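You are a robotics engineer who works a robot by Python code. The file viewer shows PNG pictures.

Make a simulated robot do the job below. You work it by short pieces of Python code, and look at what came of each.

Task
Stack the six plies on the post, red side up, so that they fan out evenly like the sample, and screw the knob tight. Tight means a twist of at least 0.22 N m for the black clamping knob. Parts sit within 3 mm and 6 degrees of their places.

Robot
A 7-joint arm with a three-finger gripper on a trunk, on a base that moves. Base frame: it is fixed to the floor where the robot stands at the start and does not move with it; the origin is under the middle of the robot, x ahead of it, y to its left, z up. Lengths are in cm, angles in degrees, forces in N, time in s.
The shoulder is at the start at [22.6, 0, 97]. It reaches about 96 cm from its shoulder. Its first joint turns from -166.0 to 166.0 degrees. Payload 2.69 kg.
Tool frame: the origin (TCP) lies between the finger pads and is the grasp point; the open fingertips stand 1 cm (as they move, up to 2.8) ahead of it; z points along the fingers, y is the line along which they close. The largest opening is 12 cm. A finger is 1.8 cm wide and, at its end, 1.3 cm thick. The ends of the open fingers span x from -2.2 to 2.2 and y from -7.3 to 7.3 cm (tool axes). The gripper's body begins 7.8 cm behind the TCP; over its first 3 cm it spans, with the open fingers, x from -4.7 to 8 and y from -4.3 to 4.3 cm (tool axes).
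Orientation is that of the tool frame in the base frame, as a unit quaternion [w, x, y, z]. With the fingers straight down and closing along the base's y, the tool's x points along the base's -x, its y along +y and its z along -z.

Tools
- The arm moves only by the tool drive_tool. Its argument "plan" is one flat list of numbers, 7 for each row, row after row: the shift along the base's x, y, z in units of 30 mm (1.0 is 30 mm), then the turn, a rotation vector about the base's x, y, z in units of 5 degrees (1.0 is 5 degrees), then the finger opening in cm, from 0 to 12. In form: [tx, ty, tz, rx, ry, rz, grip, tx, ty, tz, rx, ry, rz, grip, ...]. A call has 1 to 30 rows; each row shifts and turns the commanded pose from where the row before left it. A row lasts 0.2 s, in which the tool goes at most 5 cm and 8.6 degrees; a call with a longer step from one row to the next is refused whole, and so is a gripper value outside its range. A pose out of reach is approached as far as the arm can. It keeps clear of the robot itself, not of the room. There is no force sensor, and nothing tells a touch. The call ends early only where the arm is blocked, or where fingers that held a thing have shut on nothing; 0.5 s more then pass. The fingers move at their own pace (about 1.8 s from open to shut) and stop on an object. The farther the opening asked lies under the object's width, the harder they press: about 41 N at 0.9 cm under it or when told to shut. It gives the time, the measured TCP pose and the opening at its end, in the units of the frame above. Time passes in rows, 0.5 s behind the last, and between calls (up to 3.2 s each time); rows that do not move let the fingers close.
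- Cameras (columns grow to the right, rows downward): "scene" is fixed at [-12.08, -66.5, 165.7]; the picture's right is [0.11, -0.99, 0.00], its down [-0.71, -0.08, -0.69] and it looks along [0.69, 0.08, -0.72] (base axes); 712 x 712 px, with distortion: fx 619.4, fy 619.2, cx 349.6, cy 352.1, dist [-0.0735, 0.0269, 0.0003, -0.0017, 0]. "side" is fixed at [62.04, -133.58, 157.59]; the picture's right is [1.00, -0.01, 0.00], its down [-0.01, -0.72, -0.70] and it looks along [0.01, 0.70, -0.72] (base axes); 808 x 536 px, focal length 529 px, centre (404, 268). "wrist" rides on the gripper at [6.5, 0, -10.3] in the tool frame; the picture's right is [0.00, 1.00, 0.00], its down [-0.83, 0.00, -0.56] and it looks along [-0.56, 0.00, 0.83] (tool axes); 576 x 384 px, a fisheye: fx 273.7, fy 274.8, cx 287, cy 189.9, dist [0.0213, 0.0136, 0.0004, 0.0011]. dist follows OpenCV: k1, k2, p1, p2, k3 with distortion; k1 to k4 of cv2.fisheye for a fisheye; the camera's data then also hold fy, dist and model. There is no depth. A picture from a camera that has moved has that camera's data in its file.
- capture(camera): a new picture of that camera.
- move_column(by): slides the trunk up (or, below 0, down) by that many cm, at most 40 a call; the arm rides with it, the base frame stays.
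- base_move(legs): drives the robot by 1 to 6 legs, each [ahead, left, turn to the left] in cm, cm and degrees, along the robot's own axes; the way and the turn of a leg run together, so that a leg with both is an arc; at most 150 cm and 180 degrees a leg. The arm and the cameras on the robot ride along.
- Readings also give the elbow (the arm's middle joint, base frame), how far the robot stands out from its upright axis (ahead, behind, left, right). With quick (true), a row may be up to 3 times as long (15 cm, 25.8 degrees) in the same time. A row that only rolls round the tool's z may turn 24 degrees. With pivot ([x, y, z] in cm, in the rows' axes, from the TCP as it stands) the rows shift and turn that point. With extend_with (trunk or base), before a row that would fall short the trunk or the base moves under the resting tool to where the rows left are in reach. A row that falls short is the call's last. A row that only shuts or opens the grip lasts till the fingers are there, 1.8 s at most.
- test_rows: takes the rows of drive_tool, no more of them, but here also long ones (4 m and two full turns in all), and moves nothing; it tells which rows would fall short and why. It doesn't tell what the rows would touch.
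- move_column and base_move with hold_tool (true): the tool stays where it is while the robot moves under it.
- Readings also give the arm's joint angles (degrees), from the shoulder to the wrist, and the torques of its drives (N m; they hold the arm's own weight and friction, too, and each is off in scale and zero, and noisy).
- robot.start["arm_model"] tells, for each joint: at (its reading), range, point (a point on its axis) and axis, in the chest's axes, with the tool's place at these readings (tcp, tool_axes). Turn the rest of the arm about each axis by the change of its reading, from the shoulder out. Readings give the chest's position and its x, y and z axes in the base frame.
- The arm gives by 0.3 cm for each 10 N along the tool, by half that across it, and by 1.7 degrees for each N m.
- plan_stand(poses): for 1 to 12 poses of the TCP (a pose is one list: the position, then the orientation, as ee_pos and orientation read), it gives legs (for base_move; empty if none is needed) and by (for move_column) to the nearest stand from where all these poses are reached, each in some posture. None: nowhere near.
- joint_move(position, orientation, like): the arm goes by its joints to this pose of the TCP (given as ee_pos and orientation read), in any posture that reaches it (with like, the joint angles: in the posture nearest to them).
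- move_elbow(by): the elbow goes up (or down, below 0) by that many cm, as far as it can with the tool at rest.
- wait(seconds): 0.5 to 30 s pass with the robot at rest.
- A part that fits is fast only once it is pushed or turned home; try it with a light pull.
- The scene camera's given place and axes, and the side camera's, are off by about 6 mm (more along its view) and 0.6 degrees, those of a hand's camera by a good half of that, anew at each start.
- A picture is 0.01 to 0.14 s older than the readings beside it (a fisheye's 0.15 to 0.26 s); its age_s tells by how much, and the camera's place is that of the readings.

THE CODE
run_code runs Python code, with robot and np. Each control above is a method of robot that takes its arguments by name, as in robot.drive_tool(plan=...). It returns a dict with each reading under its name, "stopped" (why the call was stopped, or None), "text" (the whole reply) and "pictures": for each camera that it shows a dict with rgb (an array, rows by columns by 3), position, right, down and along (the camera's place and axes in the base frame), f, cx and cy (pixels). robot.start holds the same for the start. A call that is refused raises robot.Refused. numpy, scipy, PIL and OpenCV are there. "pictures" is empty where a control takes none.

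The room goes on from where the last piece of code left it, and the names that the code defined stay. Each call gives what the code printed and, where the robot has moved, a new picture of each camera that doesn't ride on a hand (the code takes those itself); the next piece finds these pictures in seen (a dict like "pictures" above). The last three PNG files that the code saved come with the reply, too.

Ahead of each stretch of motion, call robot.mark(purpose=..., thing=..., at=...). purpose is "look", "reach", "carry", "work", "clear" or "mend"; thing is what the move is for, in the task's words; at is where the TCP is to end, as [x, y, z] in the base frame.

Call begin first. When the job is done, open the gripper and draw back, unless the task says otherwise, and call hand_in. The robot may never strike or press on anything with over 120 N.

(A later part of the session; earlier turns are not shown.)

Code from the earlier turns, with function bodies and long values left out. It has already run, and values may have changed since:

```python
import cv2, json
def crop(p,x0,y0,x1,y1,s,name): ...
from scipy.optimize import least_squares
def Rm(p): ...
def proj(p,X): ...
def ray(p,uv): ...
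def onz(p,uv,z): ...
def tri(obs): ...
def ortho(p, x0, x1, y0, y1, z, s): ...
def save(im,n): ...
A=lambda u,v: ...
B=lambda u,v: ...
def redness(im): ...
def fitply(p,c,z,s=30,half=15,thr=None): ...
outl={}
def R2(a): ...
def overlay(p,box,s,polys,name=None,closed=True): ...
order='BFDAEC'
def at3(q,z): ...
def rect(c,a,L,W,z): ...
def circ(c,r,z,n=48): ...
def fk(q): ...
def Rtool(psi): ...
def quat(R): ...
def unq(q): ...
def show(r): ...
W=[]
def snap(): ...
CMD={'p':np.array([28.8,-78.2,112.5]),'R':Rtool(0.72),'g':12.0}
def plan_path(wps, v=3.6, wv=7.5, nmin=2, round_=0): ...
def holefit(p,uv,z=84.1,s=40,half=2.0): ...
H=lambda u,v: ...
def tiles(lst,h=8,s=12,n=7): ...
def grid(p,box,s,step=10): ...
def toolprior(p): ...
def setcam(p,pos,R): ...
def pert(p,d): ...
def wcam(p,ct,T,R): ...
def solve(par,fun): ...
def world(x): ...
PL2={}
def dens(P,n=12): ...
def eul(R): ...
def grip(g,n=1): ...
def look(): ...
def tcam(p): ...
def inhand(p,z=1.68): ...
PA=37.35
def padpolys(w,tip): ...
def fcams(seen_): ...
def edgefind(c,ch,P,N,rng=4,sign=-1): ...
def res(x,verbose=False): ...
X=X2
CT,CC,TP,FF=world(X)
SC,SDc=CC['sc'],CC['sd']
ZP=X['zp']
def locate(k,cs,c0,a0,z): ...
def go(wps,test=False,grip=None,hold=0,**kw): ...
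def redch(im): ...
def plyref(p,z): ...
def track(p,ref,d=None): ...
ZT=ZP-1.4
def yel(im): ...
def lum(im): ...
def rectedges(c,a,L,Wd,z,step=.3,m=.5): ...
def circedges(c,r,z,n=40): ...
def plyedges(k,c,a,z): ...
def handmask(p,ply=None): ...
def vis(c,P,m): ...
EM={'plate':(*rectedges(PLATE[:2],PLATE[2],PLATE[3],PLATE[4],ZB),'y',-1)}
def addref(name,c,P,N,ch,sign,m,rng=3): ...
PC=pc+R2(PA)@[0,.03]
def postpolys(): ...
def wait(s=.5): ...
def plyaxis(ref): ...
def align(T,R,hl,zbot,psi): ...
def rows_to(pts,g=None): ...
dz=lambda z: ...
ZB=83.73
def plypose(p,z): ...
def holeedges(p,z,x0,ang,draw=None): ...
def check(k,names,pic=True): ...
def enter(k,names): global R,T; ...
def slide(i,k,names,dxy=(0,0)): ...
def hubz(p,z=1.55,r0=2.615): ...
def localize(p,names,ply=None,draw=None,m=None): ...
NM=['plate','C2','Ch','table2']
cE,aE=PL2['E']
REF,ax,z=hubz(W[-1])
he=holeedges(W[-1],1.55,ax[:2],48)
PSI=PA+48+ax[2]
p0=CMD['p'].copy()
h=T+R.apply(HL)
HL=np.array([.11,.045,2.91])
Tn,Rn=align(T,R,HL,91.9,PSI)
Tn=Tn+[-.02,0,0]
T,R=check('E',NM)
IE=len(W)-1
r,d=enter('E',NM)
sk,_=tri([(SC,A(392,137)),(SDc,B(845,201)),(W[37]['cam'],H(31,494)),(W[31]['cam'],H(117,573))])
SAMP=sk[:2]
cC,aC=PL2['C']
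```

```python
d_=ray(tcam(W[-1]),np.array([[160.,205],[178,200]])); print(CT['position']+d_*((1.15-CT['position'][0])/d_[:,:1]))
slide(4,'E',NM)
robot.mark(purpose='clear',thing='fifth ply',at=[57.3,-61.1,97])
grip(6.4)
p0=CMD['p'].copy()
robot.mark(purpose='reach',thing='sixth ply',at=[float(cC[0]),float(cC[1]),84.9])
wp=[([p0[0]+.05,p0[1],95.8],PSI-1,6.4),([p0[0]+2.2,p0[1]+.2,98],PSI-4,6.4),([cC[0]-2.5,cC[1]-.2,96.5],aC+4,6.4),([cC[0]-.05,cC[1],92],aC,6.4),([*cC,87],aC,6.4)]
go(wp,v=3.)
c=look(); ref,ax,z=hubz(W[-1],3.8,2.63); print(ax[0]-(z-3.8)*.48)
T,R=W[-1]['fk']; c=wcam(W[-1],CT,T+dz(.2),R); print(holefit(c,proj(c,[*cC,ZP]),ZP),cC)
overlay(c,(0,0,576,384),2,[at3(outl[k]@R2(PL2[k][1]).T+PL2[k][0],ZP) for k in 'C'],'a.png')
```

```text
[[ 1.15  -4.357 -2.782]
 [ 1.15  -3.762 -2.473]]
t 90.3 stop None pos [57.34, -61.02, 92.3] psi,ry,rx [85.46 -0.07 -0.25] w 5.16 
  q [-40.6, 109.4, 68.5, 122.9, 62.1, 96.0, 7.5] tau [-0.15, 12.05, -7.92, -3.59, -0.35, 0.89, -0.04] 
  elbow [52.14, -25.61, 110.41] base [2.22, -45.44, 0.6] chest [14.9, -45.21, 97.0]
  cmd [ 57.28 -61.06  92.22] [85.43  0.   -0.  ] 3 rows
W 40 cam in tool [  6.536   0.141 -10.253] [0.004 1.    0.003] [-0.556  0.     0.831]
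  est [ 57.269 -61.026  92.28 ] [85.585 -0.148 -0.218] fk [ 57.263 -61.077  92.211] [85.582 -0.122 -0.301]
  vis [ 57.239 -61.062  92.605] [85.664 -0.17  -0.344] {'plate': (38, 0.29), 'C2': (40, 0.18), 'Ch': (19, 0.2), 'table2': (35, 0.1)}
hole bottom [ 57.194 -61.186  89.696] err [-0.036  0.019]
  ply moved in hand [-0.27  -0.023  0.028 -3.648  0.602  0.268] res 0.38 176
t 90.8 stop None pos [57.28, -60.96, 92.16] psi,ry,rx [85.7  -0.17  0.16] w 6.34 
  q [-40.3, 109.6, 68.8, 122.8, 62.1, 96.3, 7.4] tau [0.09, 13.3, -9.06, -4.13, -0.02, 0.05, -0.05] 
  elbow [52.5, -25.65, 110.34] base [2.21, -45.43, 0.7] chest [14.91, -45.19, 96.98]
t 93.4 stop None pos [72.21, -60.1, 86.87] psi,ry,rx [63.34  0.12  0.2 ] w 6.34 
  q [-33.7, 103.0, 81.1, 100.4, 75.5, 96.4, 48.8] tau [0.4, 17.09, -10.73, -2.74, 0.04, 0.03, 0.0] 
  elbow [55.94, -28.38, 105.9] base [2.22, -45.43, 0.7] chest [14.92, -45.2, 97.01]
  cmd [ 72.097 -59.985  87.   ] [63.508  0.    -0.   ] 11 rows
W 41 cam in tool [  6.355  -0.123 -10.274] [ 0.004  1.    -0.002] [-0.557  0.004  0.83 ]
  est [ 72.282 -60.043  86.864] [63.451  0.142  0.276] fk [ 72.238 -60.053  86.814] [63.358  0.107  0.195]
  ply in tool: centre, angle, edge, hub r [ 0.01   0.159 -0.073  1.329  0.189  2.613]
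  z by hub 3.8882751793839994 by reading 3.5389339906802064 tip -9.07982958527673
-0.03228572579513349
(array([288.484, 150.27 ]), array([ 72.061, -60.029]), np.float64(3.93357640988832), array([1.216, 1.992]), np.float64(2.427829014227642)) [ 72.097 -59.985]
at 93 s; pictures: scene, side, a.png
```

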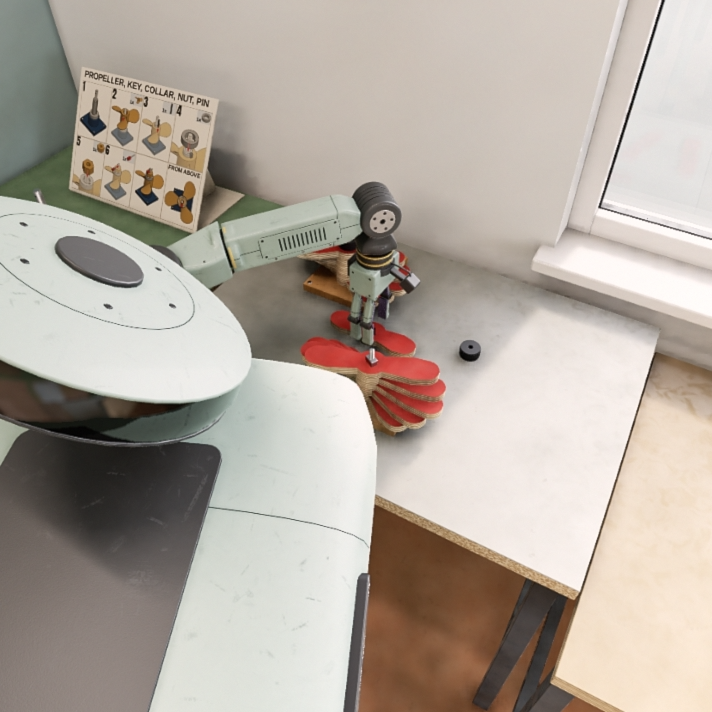

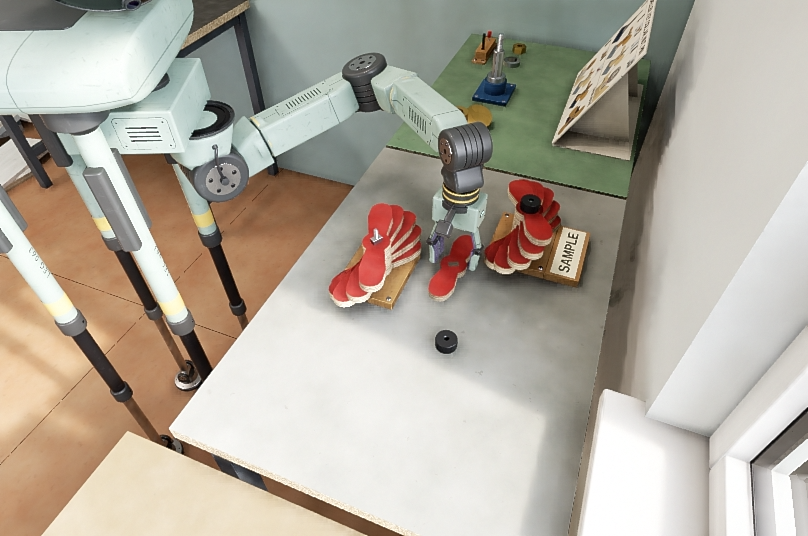

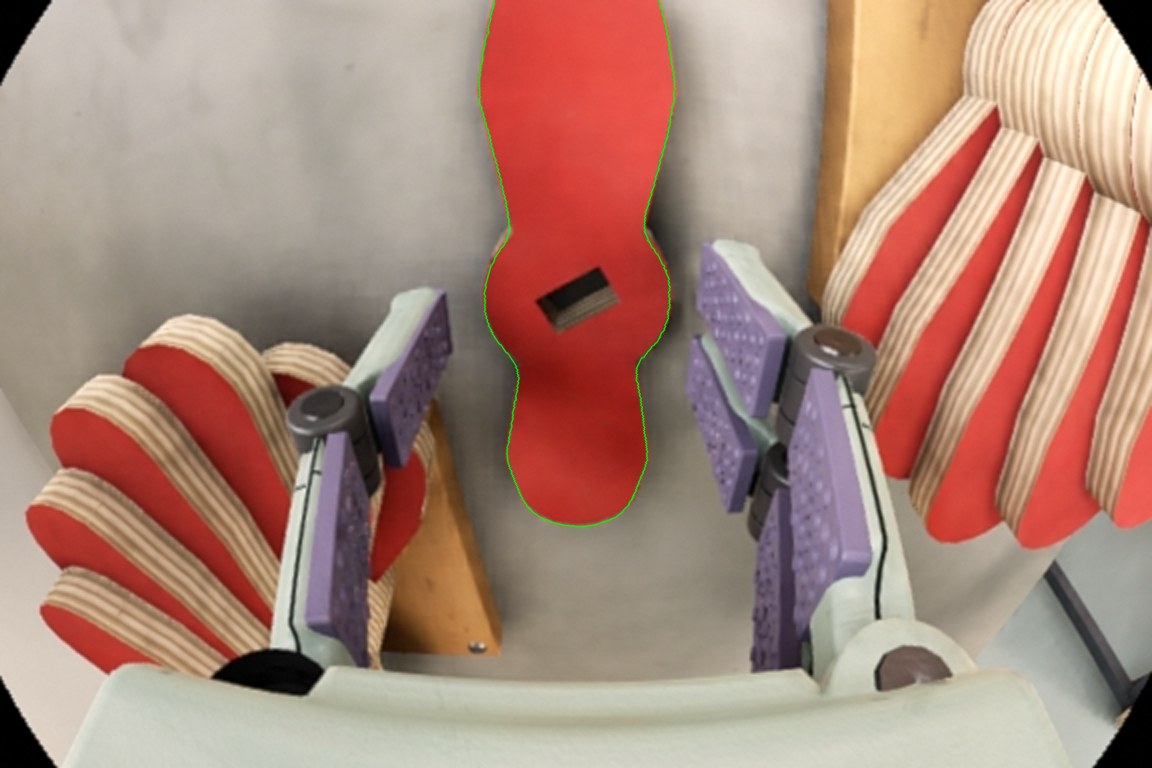

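```python
c=W[IE]['cam']; SN=[]
for i,k in enumerate(order[:5]):
    m=np.zeros((384,576),np.uint8)
    for j in range(i+1,6):
        for z in np.linspace(0,1.4,5): cv2.fillPoly(m,[proj(c,at3(outl[order[j]]@R2(PA+12*j).T+SAMP,ZB+1.4*j+z)).astype(np.int32)],1)
    m=cv2.dilate(m,np.ones((7,7),np.uint8))|handmask(c,'E')
    addref('S'+k,c,*plyedges(k,SAMP,PA+12*i,ZB+1.4*(i+1)),'r',-1,m); SN.append('S'+k)
P=EM['table2'][0]; t=(P[-1]-P[0])/np.linalg.norm(P[-1]-P[0])
addref('table3',c,np.linspace(P[0]-t*14,P[0]+t*12,60),np.tile([-t[1],t[0],0],(60,1)),'y',1,handmask(c,'E'),4)
NM=['plate','table3']+SN
d=CMD['R'].apply([.05,.1,0])
go([([*(CMD['p']+d)[:2],85.02],aC,6.4)],v=1.6)
r=grip(0.); c=look(); assert 5<r['gripper_width']<5.35
REF,ax,z=hubz(W[-1]); he=holeedges(W[-1],1.55,ax[:2],60); IG=len(W)-1
robot.mark(purpose='carry',thing='sixth ply',at=[57.25,-61.2,93.7])
HL=np.array([he[0],he[1],2.95]); PSI=PA+60+ax[2]; Tn,Rn=align(T,R,HL,94.35,PSI); p0=CMD['p'].copy()
r=go([([p0[0],p0[1],92],aC,0),([p0[0]-2.5,p0[1]-.2,97],aC+6,0),(Tn,Rn,0)],v=3.,wv=6.5)
wait(); c=look(); d=track(W[-1],REF)
T,R=localize(W[-1],NM,'C','a.png'); h=T+R.apply(HL); print(h,(h[:2]-PC)@R2(PA),np.ptp(outl['C'][:,0])/2)
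```

```text
SB 17 [0.09 0.14 0.17]
SF 20 [0.01 0.12 0.17]
SD 25 [-0.05  0.12  0.17]
SA 16 [0.05 0.1  0.16]
SE 5 [0.06 0.06 0.1 ]
table3 43 [-0.    0.01  0.09]
t 94.3 stop None pos [71.98, -59.97, 84.82] psi,ry,rx [63.34  0.22  0.13] w 6.34 
  q [-34.1, 101.6, 82.6, 102.0, 77.0, 94.9, 48.1] tau [0.09, 17.22, -10.96, -2.27, -0.02, 0.07, -0.04] 
  elbow [55.57, -27.92, 104.71] base [2.22, -45.43, 0.7] chest [14.92, -45.2, 97.01]
  cmd [ 71.985 -59.985  85.02 ] [63.508  0.    -0.   ] 3 rows
t 95.3 stop None pos [72.02, -59.97, 84.83] psi,ry,rx [63.34  0.22  0.13] w 5.16 
  q [-34.1, 101.6, 82.6, 101.9, 77.0, 94.9, 48.2] tau [0.14, 17.51, -10.77, -2.19, -0.02, 0.08, -0.06] 
  elbow [55.57, -27.92, 104.71] base [2.22, -45.43, 0.7] chest [14.92, -45.2, 97.01]
W 42 cam in tool [  6.516  -0.094 -10.353] [0.004 1.    0.   ] [-0.559  0.002  0.829]
  est [ 72.058 -59.973  84.871] [63.466  0.152  0.243] fk [ 72.029 -60.01   84.853] [63.37   0.149  0.154]
  ply in tool: centre, angle, edge, hub r [-0.02   0.055  0.075  1.339  0.189  2.615]
  z by hub 1.5479203478555341 by reading 1.5454713438595746 tip -9.124706868855114
  hole edges [-0.035  0.069 59.699 -0.028] 92 92
t 97.9 stop None pos [57.18, -60.99, 97.12] psi,ry,rx [97.54  0.09  0.08] w 5.16 
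  q [-41.0, 114.8, 64.8, 117.8, 56.0, 98.4, -2.0] tau [0.01, 11.8, -9.12, -5.66, -0.13, 0.09, 0.02] 
  elbow [50.65, -26.53, 113.51] base [2.22, -45.43, 0.7] chest [14.92, -45.2, 97.0]
  cmd [ 57.307 -61.205  97.3  ] [97.425  0.    -0.   ] 11 rows
t 98.4 stop None pos [57.22, -60.99, 97.13] psi,ry,rx [97.54  0.16 -0.01] w 5.16 
  q [-41.0, 114.8, 64.8, 117.7, 56.0, 98.5, -1.8] tau [0.15, 12.18, -8.79, -5.29, 0.04, 0.06, 0.01] 
  elbow [50.82, -26.37, 113.11] base [2.22, -45.43, 0.7] chest [14.92, -45.2, 97.0]
W 43 cam in tool [  6.563  -0.03  -10.331] [ 0.004  1.    -0.   ] [-0.555  0.002  0.832]
  est [ 57.225 -61.023  97.144] [97.65   0.171 -0.024] fk [ 57.292 -61.135  97.143] [97.533  0.14   0.017]
  ply moved in hand [-0.027 -0.01   0.057 -0.575 -0.251 -0.019] res 0.2 187
  vis [ 57.217 -61.138  97.229] [97.634  0.138 -0.088] {'plate': (33, 0.29), 'table3': (32, 0.1), 'SB': (17, 0.1), 'SF': (20, 0.1), 'SD': (25, 0.1), 'SA': (16, 0.1)}
[ 57.137 -61.117  94.279] [-0.039  0.109] 9.115820196155628
at 98 s; pictures: scene, side, a.png
```

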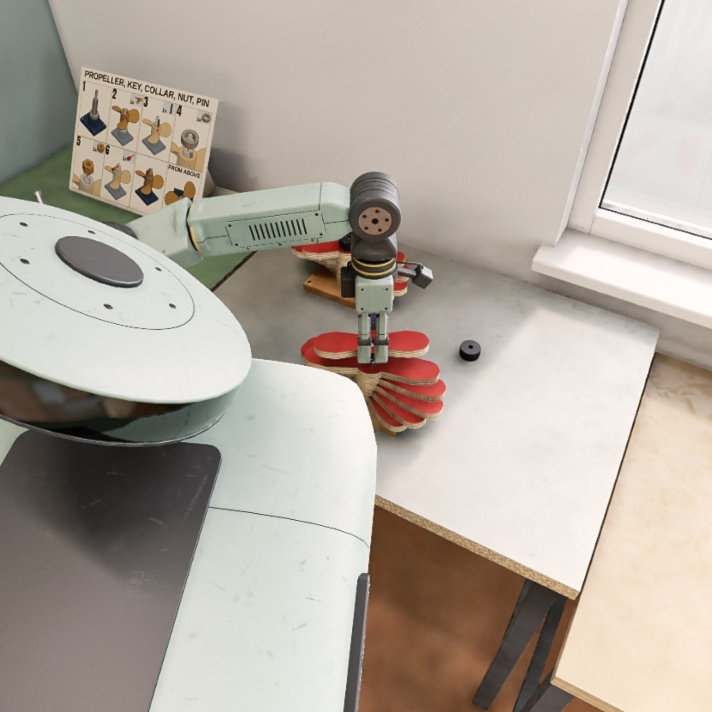

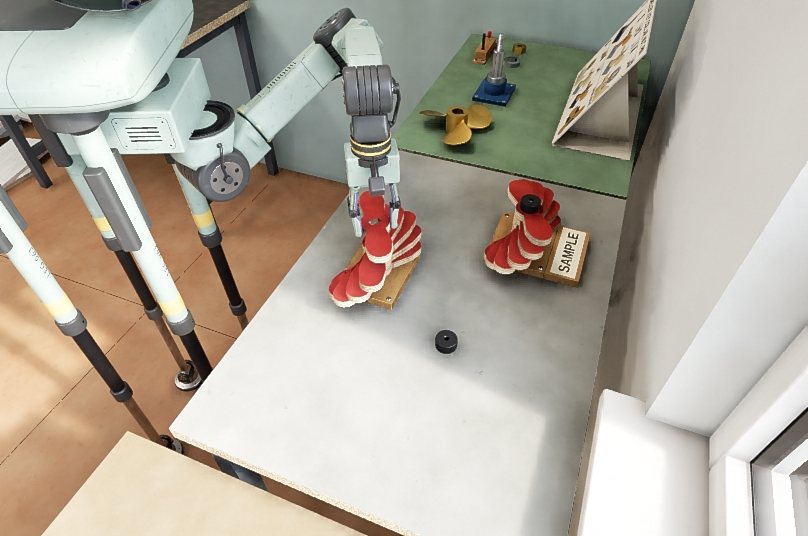

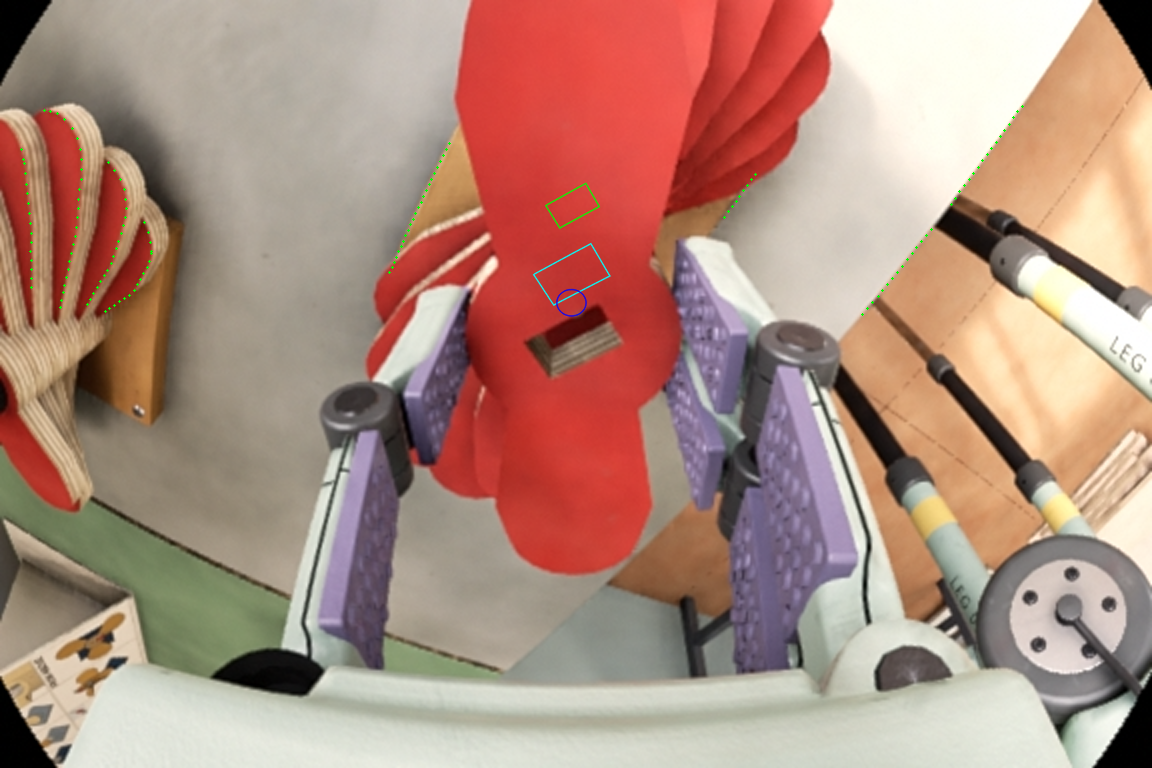

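```python
HL=np.array([-.03,.06,2.95])
Tn,Rn=align(T,R,HL,91.92,PSI); Tn=Tn+[.03,-.04,0]
rows_to([(Tn+dz(z),Rn) for z in(1.9,1.2,.5,.1,0)])
wait(); T,R=check('C',NM)
```

```text
t 99.9 stop None pos [57.33, -61.17, 94.66] psi,ry,rx [97.54  0.09  0.08] w 5.16 
  q [-41.0, 113.3, 67.2, 120.2, 58.2, 96.2, -2.5] tau [-0.13, 12.52, -9.4, -5.12, -0.15, 0.14, 0.0] 
  elbow [51.52, -26.1, 112.46] base [2.22, -45.43, 0.7] chest [14.92, -45.2, 97.0]
  cmd [ 57.328 -61.241  94.87 ] [97.425  0.    -0.   ] 5 rows
t 100.4 stop None pos [57.32, -61.12, 94.79] psi,ry,rx [97.54  0.16 -0.01] w 5.16 
  q [-41.1, 113.4, 67.1, 120.1, 58.2, 96.3, -2.5] tau [0.34, 12.81, -9.16, -4.93, -0.05, 0.08, -0.04] 
  elbow [51.52, -26.1, 112.46] base [2.22, -45.43, 0.7] chest [14.92, -45.2, 97.0]
W 44 cam in tool [  6.423   0.033 -10.341] [ 0.004  1.    -0.   ] [-0.555  0.003  0.832]
  est [ 57.283 -61.086  94.811] [97.659  0.175 -0.009] fk [ 57.333 -61.177  94.788] [97.558  0.068 -0.011]
  vis [ 57.224 -61.223  94.856] [97.618  0.093 -0.09 ] {'plate': (31, 0.3), 'table3': (36, 0.1), 'SB': (17, 0.1), 'SF': (20, 0.1), 'SD': (22, 0.11)}
hole bottom [ 57.155 -61.206  91.906] err [-0.079  0.027]
at 100 s; pictures: scene, side, b.png
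```

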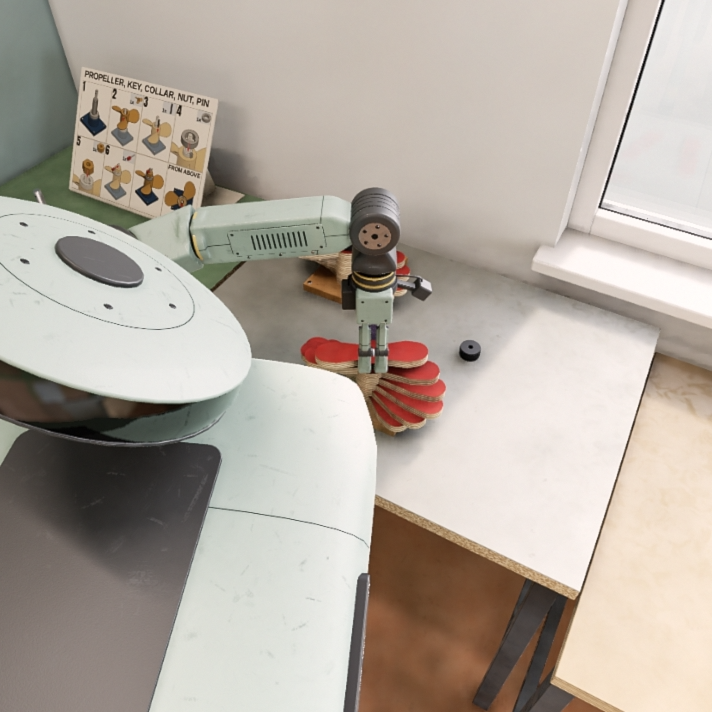

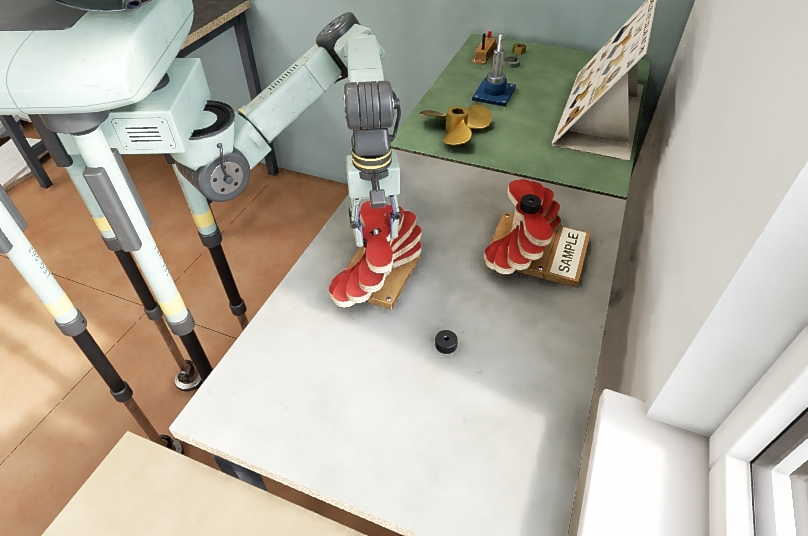

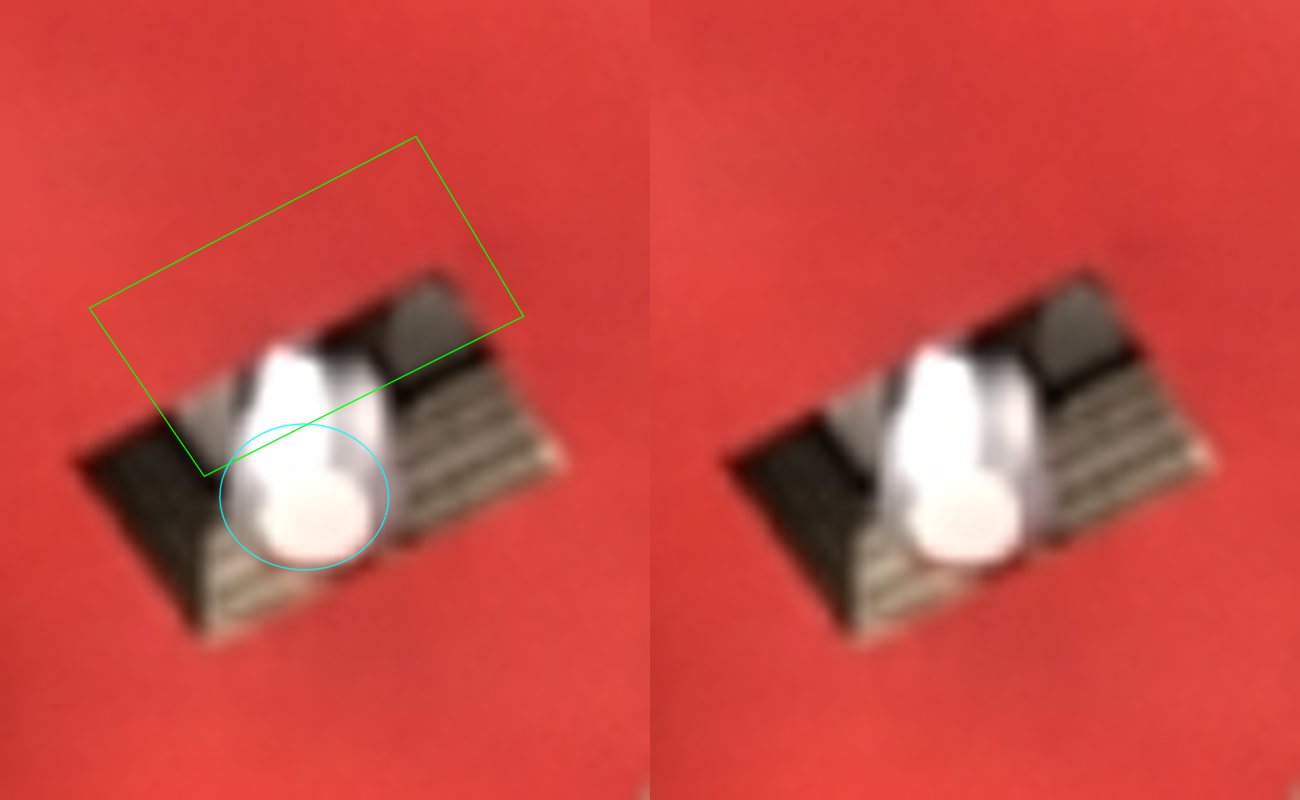

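```python
T=T+[.045,0,0]
CMD['p'],CMD['R']=T.copy(),Rtool(eul(R)[0]); Rn=Rtool(PSI); Tn=np.r_[PC,91.88]-(Rn*CMD['R'].inv()*R).apply(HL)
r=rows_to([(Tn+dz(z),Rn) for z in(0,-.15,-.35,-.6,-.9,-1.13,-1.15)])
T,R=check('C',NM); d=track(W[-1],REF)
crop(W[15],250,250,325,350,10,'a.png')
```

```text
t 101.8 stop None pos [57.39, -61.19, 93.64] psi,ry,rx [97.06  0.16 -0.01] w 5.16 
  q [-41.0, 112.6, 68.3, 121.1, 59.3, 95.4, -2.3] tau [0.43, 11.38, -7.37, -3.86, 0.0, -0.16, -0.02] 
  elbow [51.66, -26.05, 111.94] base [2.22, -45.43, 0.7] chest [14.9, -45.19, 97.01]
  cmd [ 57.302 -61.197  93.68 ] [97.425  0.    -0.   ] 7 rows
W 45 cam in tool [  6.396   0.035 -10.331] [0.002 1.    0.001] [-0.555  0.001  0.832]
  est [ 57.363 -61.141  93.656] [97.121  0.141 -0.005] fk [ 57.341 -61.208  93.632] [96.989  0.19   0.001]
  vis [ 57.261 -61.252  93.832] [97.167  0.153 -0.077] {'plate': (34, 0.2), 'table3': (38, 0.1), 'SB': (17, 0.1), 'SF': (20, 0.1), 'SD': (21, 0.1)}
hole bottom [ 57.19  -61.233  90.882] err [-0.068 -0.016]
  ply moved in hand [ 0.022  0.001  0.002  0.387 -0.107  0.156] res 0.21 178
at 102 s; pictures: scene, side, b.png, a.png
```

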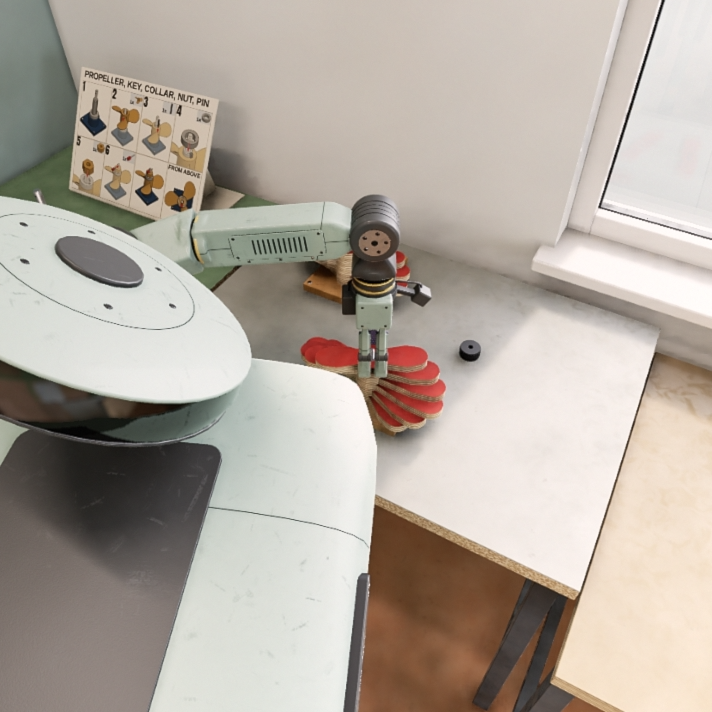

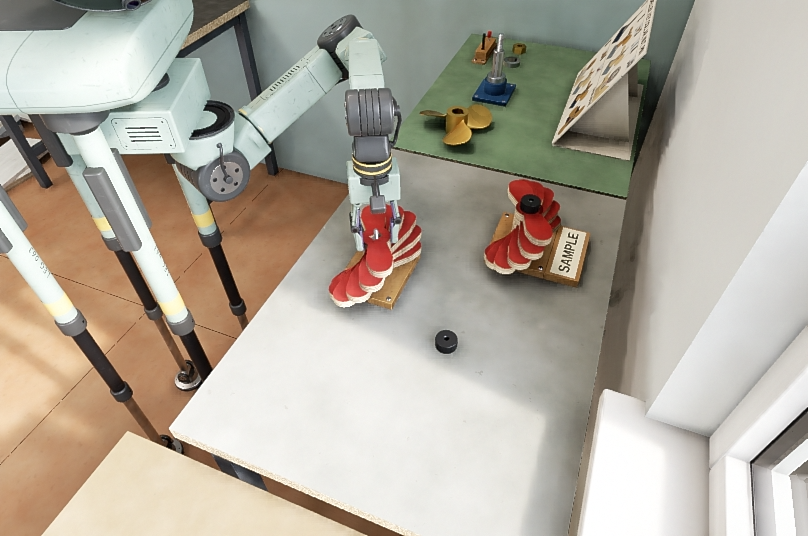

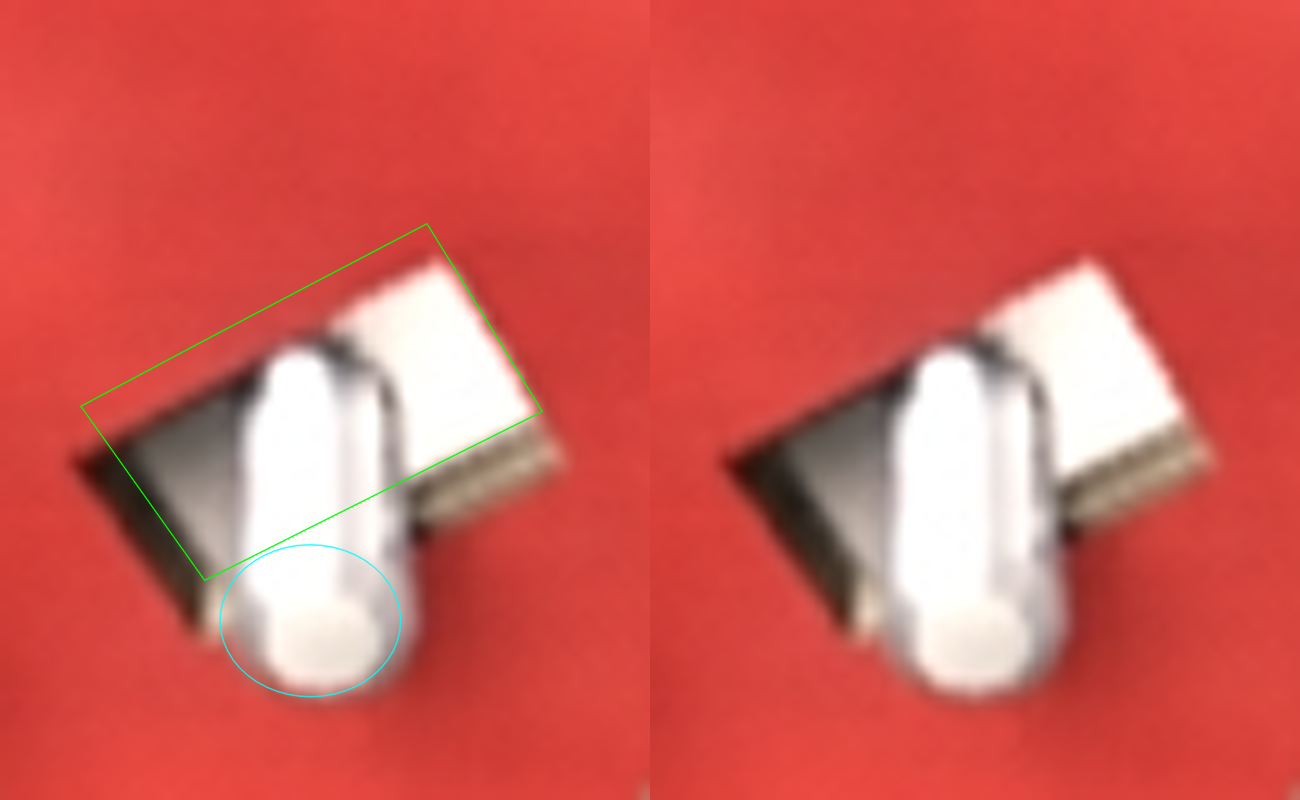

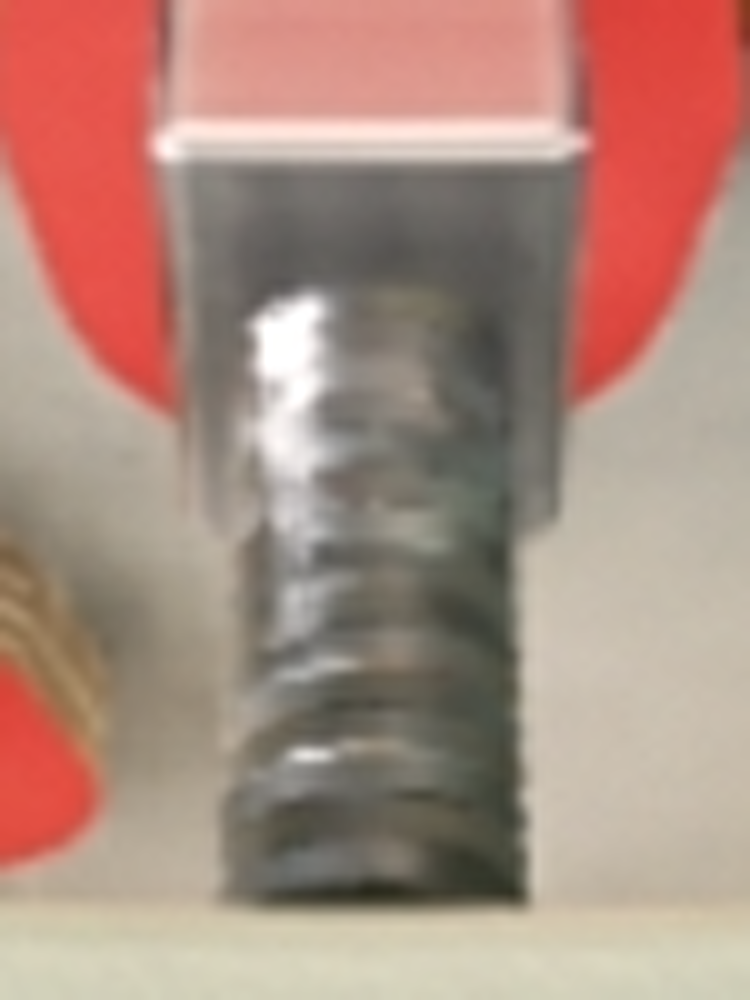

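```python
robot.mark(purpose='clear',thing='sixth ply',at=[57.3,-61.2,97.5])
grip(6.4)
p0=CMD['p'].copy(); cK=X['K'][:2]
robot.mark(purpose='reach',thing='black clamping knob',at=[float(cK[0]),float(cK[1]),85.2])
wp=[([p0[0]+.05,p0[1]-.05,96.3],PSI+4,6.4),([p0[0]+1.5,p0[1]-2,98],PSI+14,6.4),([cK[0]-2.5,cK[1]+3.5,95.5],160,6.4),([cK[0]-.05,cK[1]+.07,89.5],175,6.4),([*cK,87.6],175,6.4)]
go(wp,test=True); go(wp,v=3.2)
c=look(); T,R=W[-1]['fk']; c=wcam(W[-1],CT,T+dz(.2),R)
overlay(c,(0,0,576,384),2,[circ(cK,1.9,ZT+2),circ(cK,.45,ZT+2),circ(cK,1.9,ZT)],'a.png')
overlay(c,(230,100,345,200),10,[circ(cK,1.9,ZT+2),circ(cK,.45,ZT+2),circ(cK,1.9,ZT)],'b.png')
```

```text
t 102.6 stop None pos [57.28, -61.2, 93.72] psi,ry,rx [97.06  0.16 -0.01] w 6.42 
  q [-41.0, 112.5, 68.4, 121.2, 59.4, 95.3, -2.4] tau [-0.05, 12.36, -8.99, -4.81, -0.04, 0.05, -0.03] 
  elbow [51.33, -25.81, 112.15] base [2.22, -45.43, 0.7] chest [14.92, -45.2, 97.0]
14 rows every row is in reach
t 105.8 stop None pos [69.54, -78.54, 87.49] psi,ry,rx [174.73  -0.01   0.11] w 6.42 
  q [-7.1, 108.7, 89.0, 85.9, 71.6, 92.4, -73.3] tau [-0.28, 19.31, -10.74, -3.17, 0.12, -0.04, -0.08] 
  elbow [59.12, -44.07, 108.3] base [2.22, -45.43, 0.7] chest [14.93, -45.2, 96.96]
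  cmd [ 69.459 -78.591  87.6  ] [175.   0.  -0.] 14 rows
W 46 cam in tool [  6.358   0.005 -10.421] [0.003 1.    0.001] [-0.554  0.001  0.833]
  est [ 69.478 -78.54   87.545] [174.818  -0.057   0.147] fk [ 69.476 -78.613  87.575] [174.636  -0.162   0.179]
at 106 s; pictures: scene, side, a.png, b.png
```

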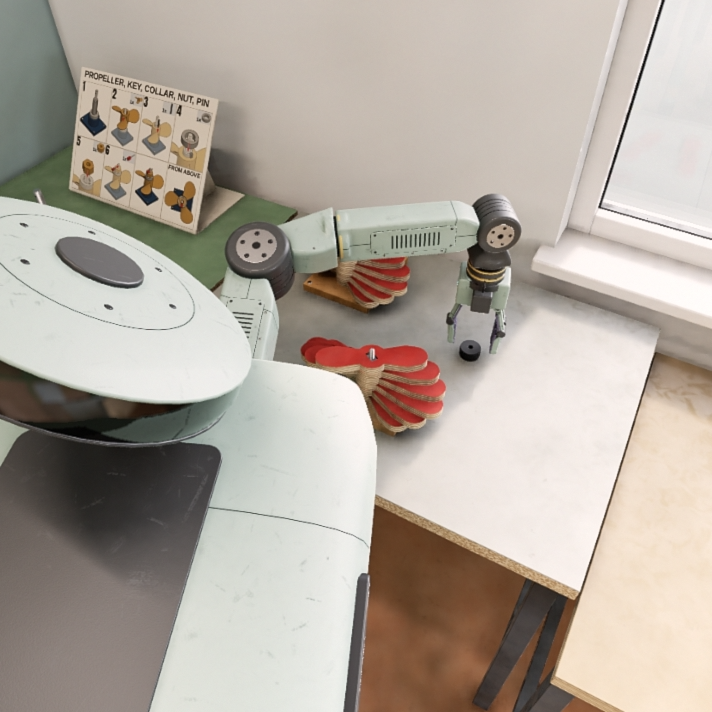

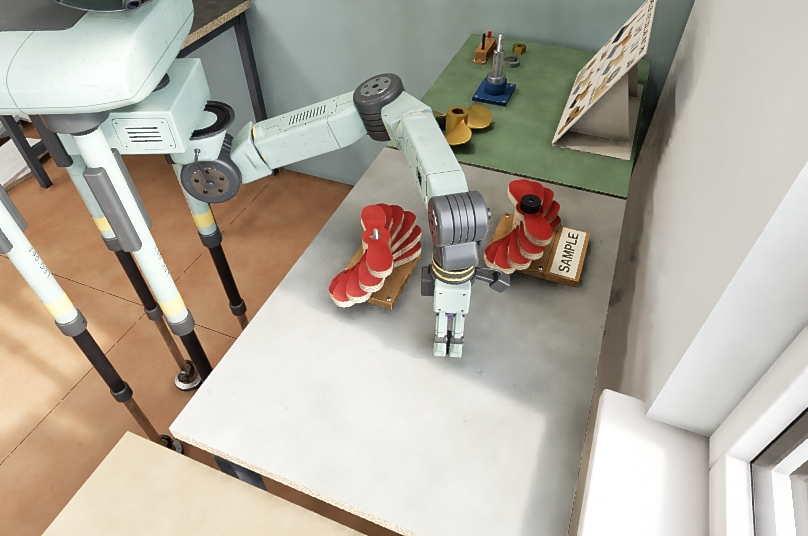

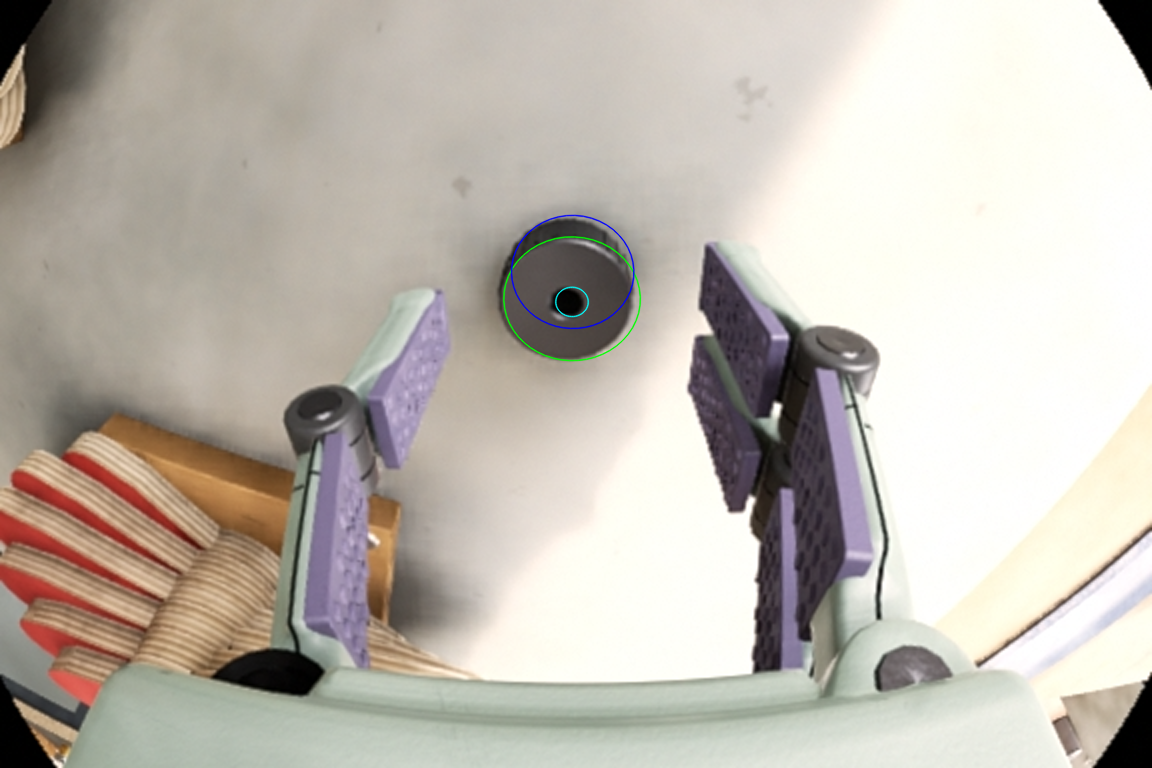

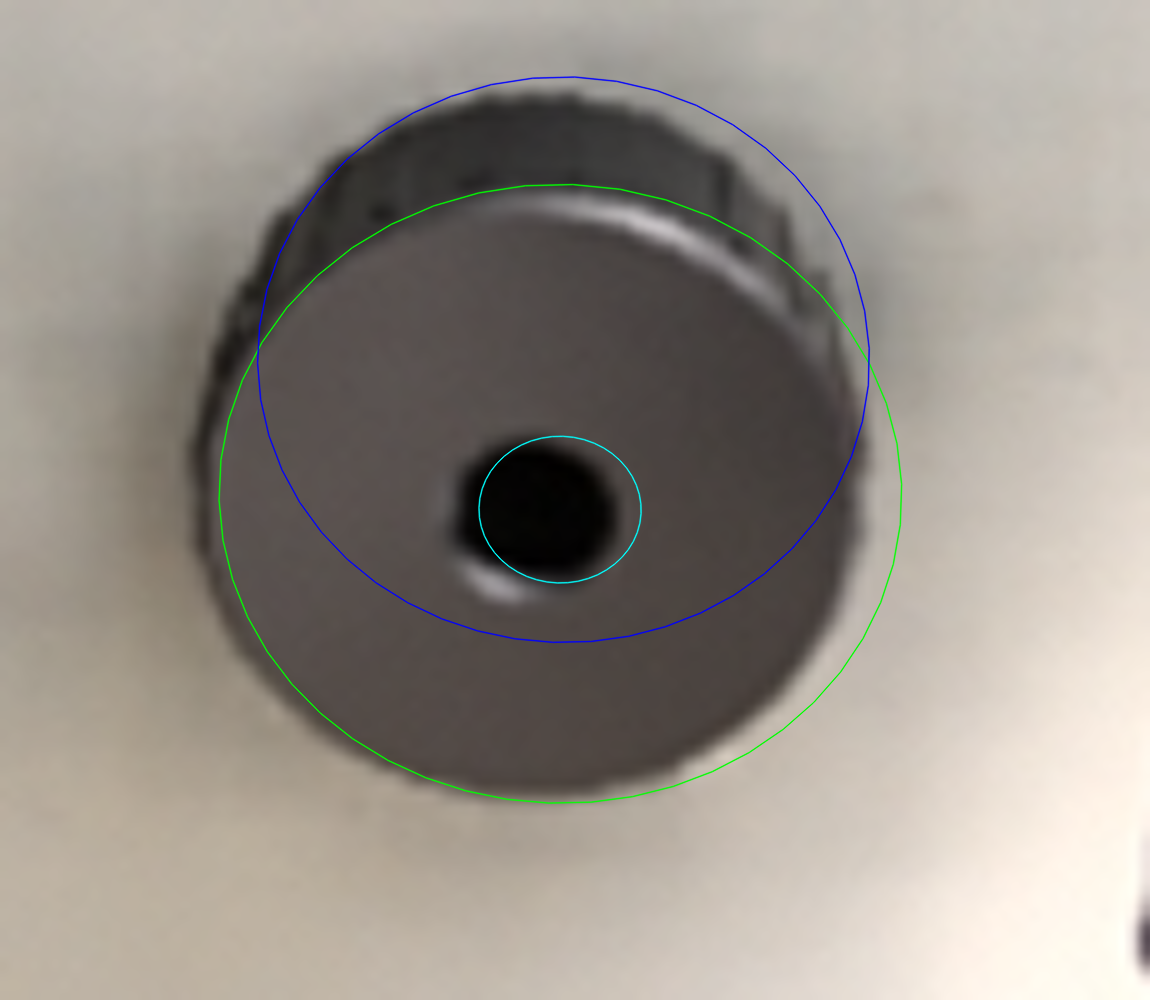

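```python
def knobhole(p,z,x0=(0,.03)):
    c=tcam(p); x=np.array([*x0,.45]); ch=np.log(lum(p['rgb'])+.08)
    for rng in(6,3):
        P,N=circedges(x[:2],x[2],z,40); uv,n,g,ok=edgefind(c,ch,P,N,rng,1); Q=onz(c,uv[ok],z)[:,:2]
        x=least_squares(lambda x:np.linalg.norm(Q-x[:2],axis=1)-x[2],x,loss='cauchy',f_scale=.02).x
    print('  knob hole',x,proj(c,[*x[:2],z]),ok.sum()); return x
d=CMD['R'].apply([0,-.13,0])
go([([*(CMD['p']+d)[:2],85.3],175,5.4)],v=1.6)
r=grip(0.); c=look(); IK=len(W)-1
zk=(W[-1]['prior'][0][2]+W[-1]['fk'][0][2])/2+.03-(ZT+2); print(zk); kh=knobhole(W[-1],zk)
overlay(tcam(W[-1]),(225,110,350,220),9,[circ(kh[:2],1.85,zk),circ(kh[:2],.45,zk),circ(kh[:2],1.85,zk+2)],'b.png')
assert 3.3<r['gripper_width']<4
robot.mark(purpose='carry',thing='black clamping knob',at=[57.25,-61.2,96.5])
HL=np.array([kh[0],kh[1],zk+2]); PSI=255; Tn,Rn=align(T,R,HL,94.3,PSI); p0=CMD['p'].copy()
wp=[([p0[0],p0[1],89],178,0),([p0[0]-2,p0[1]+3,96.8],205,0),([61,-66.5,98],240,0),(Tn,Rn,0)]
go(wp,test=True); r=go(wp,v=3.,wv=7.5)
wait(); c=look(); knobhole(W[-1],zk); print(r['text'])
T,R=localize(W[-1],NM,None,'a.png'); h=T+R.apply(HL); print(h,(h[:2]-PC))
```

```text
t 106.9 stop None pos [69.42, -78.46, 85.21] psi,ry,rx [174.73  -0.12   0.11] w 5.46 
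  q [-7.6, 107.2, 90.4, 87.5, 73.0, 90.4, -73.9] tau [0.53, 19.17, -10.48, -3.37, 0.0, 0.03, 0.01] 
  elbow [59.32, -43.91, 107.56] base [2.22, -45.43, 0.7] chest [14.92, -45.2, 96.96]
  cmd [ 69.47  -78.462  85.3  ] [175.   0.  -0.] 4 rows
t 108.1 stop None pos [69.43, -78.46, 85.21] psi,ry,rx [174.73  -0.12   0.11] w 3.75 
  q [-7.6, 107.2, 90.4, 87.5, 73.0, 90.4, -73.9] tau [0.27, 19.31, -10.62, -2.87, -0.01, 0.05, -0.05] 
  elbow [59.32, -43.91, 107.56] base [2.22, -45.43, 0.7] chest [14.92, -45.2, 96.96]
W 47 cam in tool [  6.624  -0.059 -10.467] [ 0.003  1.    -0.002] [-0.554  0.003  0.832]
  est [ 69.499 -78.457  85.29 ] [174.819  -0.151   0.054] fk [ 69.49  -78.468  85.321] [174.67   -0.19    0.082]
1.410124570307616
  knob hole [-0.106  0.033  0.447] [286.014 174.102] 40
14 rows every row is in reach
t 111.4 stop None pos [57.39, -61.05, 97.61] psi,ry,rx [-105.27   -0.02    0.16] w 3.75 
  q [-41.4, 115.9, 64.7, 117.3, 55.3, 98.2, -158.5] tau [-0.05, 12.75, -8.72, -4.95, -0.04, -0.02, -0.07] 
  elbow [50.51, -26.31, 114.08] base [2.22, -45.43, 0.7] chest [14.92, -45.21, 97.02]
  cmd [ 57.23  -61.069  97.71 ] [-105.    0.   -0.] 14 rows
t 111.9 stop None pos [57.35, -61.06, 97.62] psi,ry,rx [-105.27   -0.02    0.16] w 3.75 
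  q [-41.4, 115.9, 64.7, 117.3, 55.3, 98.2, -158.5] tau [0.31, 12.33, -8.67, -5.27, 0.06, 0.09, 0.02] 
  elbow [50.51, -26.31, 114.08] base [2.22, -45.43, 0.7] chest [14.92, -45.2, 97.02]
W 48 cam in tool [  6.433  -0.011 -10.392] [ 0.006  1.    -0.   ] [-0.555  0.003  0.832]
  est [ 57.355 -61.095  97.665] [-105.107   -0.028    0.167] fk [ 57.313 -61.124  97.593] [-105.184   -0.058    0.083]
  knob hole [-0.136  0.025  0.432] [285.853 174.653] 40
clock: 111.4
ee_pos: [57.39, -61.05, 97.61]
orientation: [-0.001, 0.795, 0.607, 0.001]
gripper_width: 3.75
joint angles: [-41.4, 115.9, 64.7, 117.3, 55.3, 98.2, -158.5]
joint torques: [-0.05, 12.75, -8.72, -4.95, -0.04, -0.02, -0.07]
elbow: [50.51, -26.31, 114.08]
joints allow a turn about the tool's z of: [340.0, -10.0]
trunk travel left (down, up): [-54.7, 6.6]
robot x, y, heading: [2.22, -45.43, 0.7]
stands out: [59.7, 30.6, 30.6, 30.6]
chest position: [14.92, -45.21, 97.02]
chest axes: [[0.9999, 0.0114, 0.0], [-0.0114, 0.9999, 0.0001], [0.0, -0.0001, 1.0]]
  vis [ 57.293 -61.151  97.694] [-105.002   -0.029    0.053] {'plate': (38, 0.7), 'table3': (41, 0.1), 'SB': (12, 0.1), 'SF': (17, 0.1), 'SD': (20, 0.15), 'SA': (11, 0.1)}
[ 57.299 -61.258  94.283] [ 0.065 -0.079]
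at 112 s; pictures: scene, side, b.png, a.png
```

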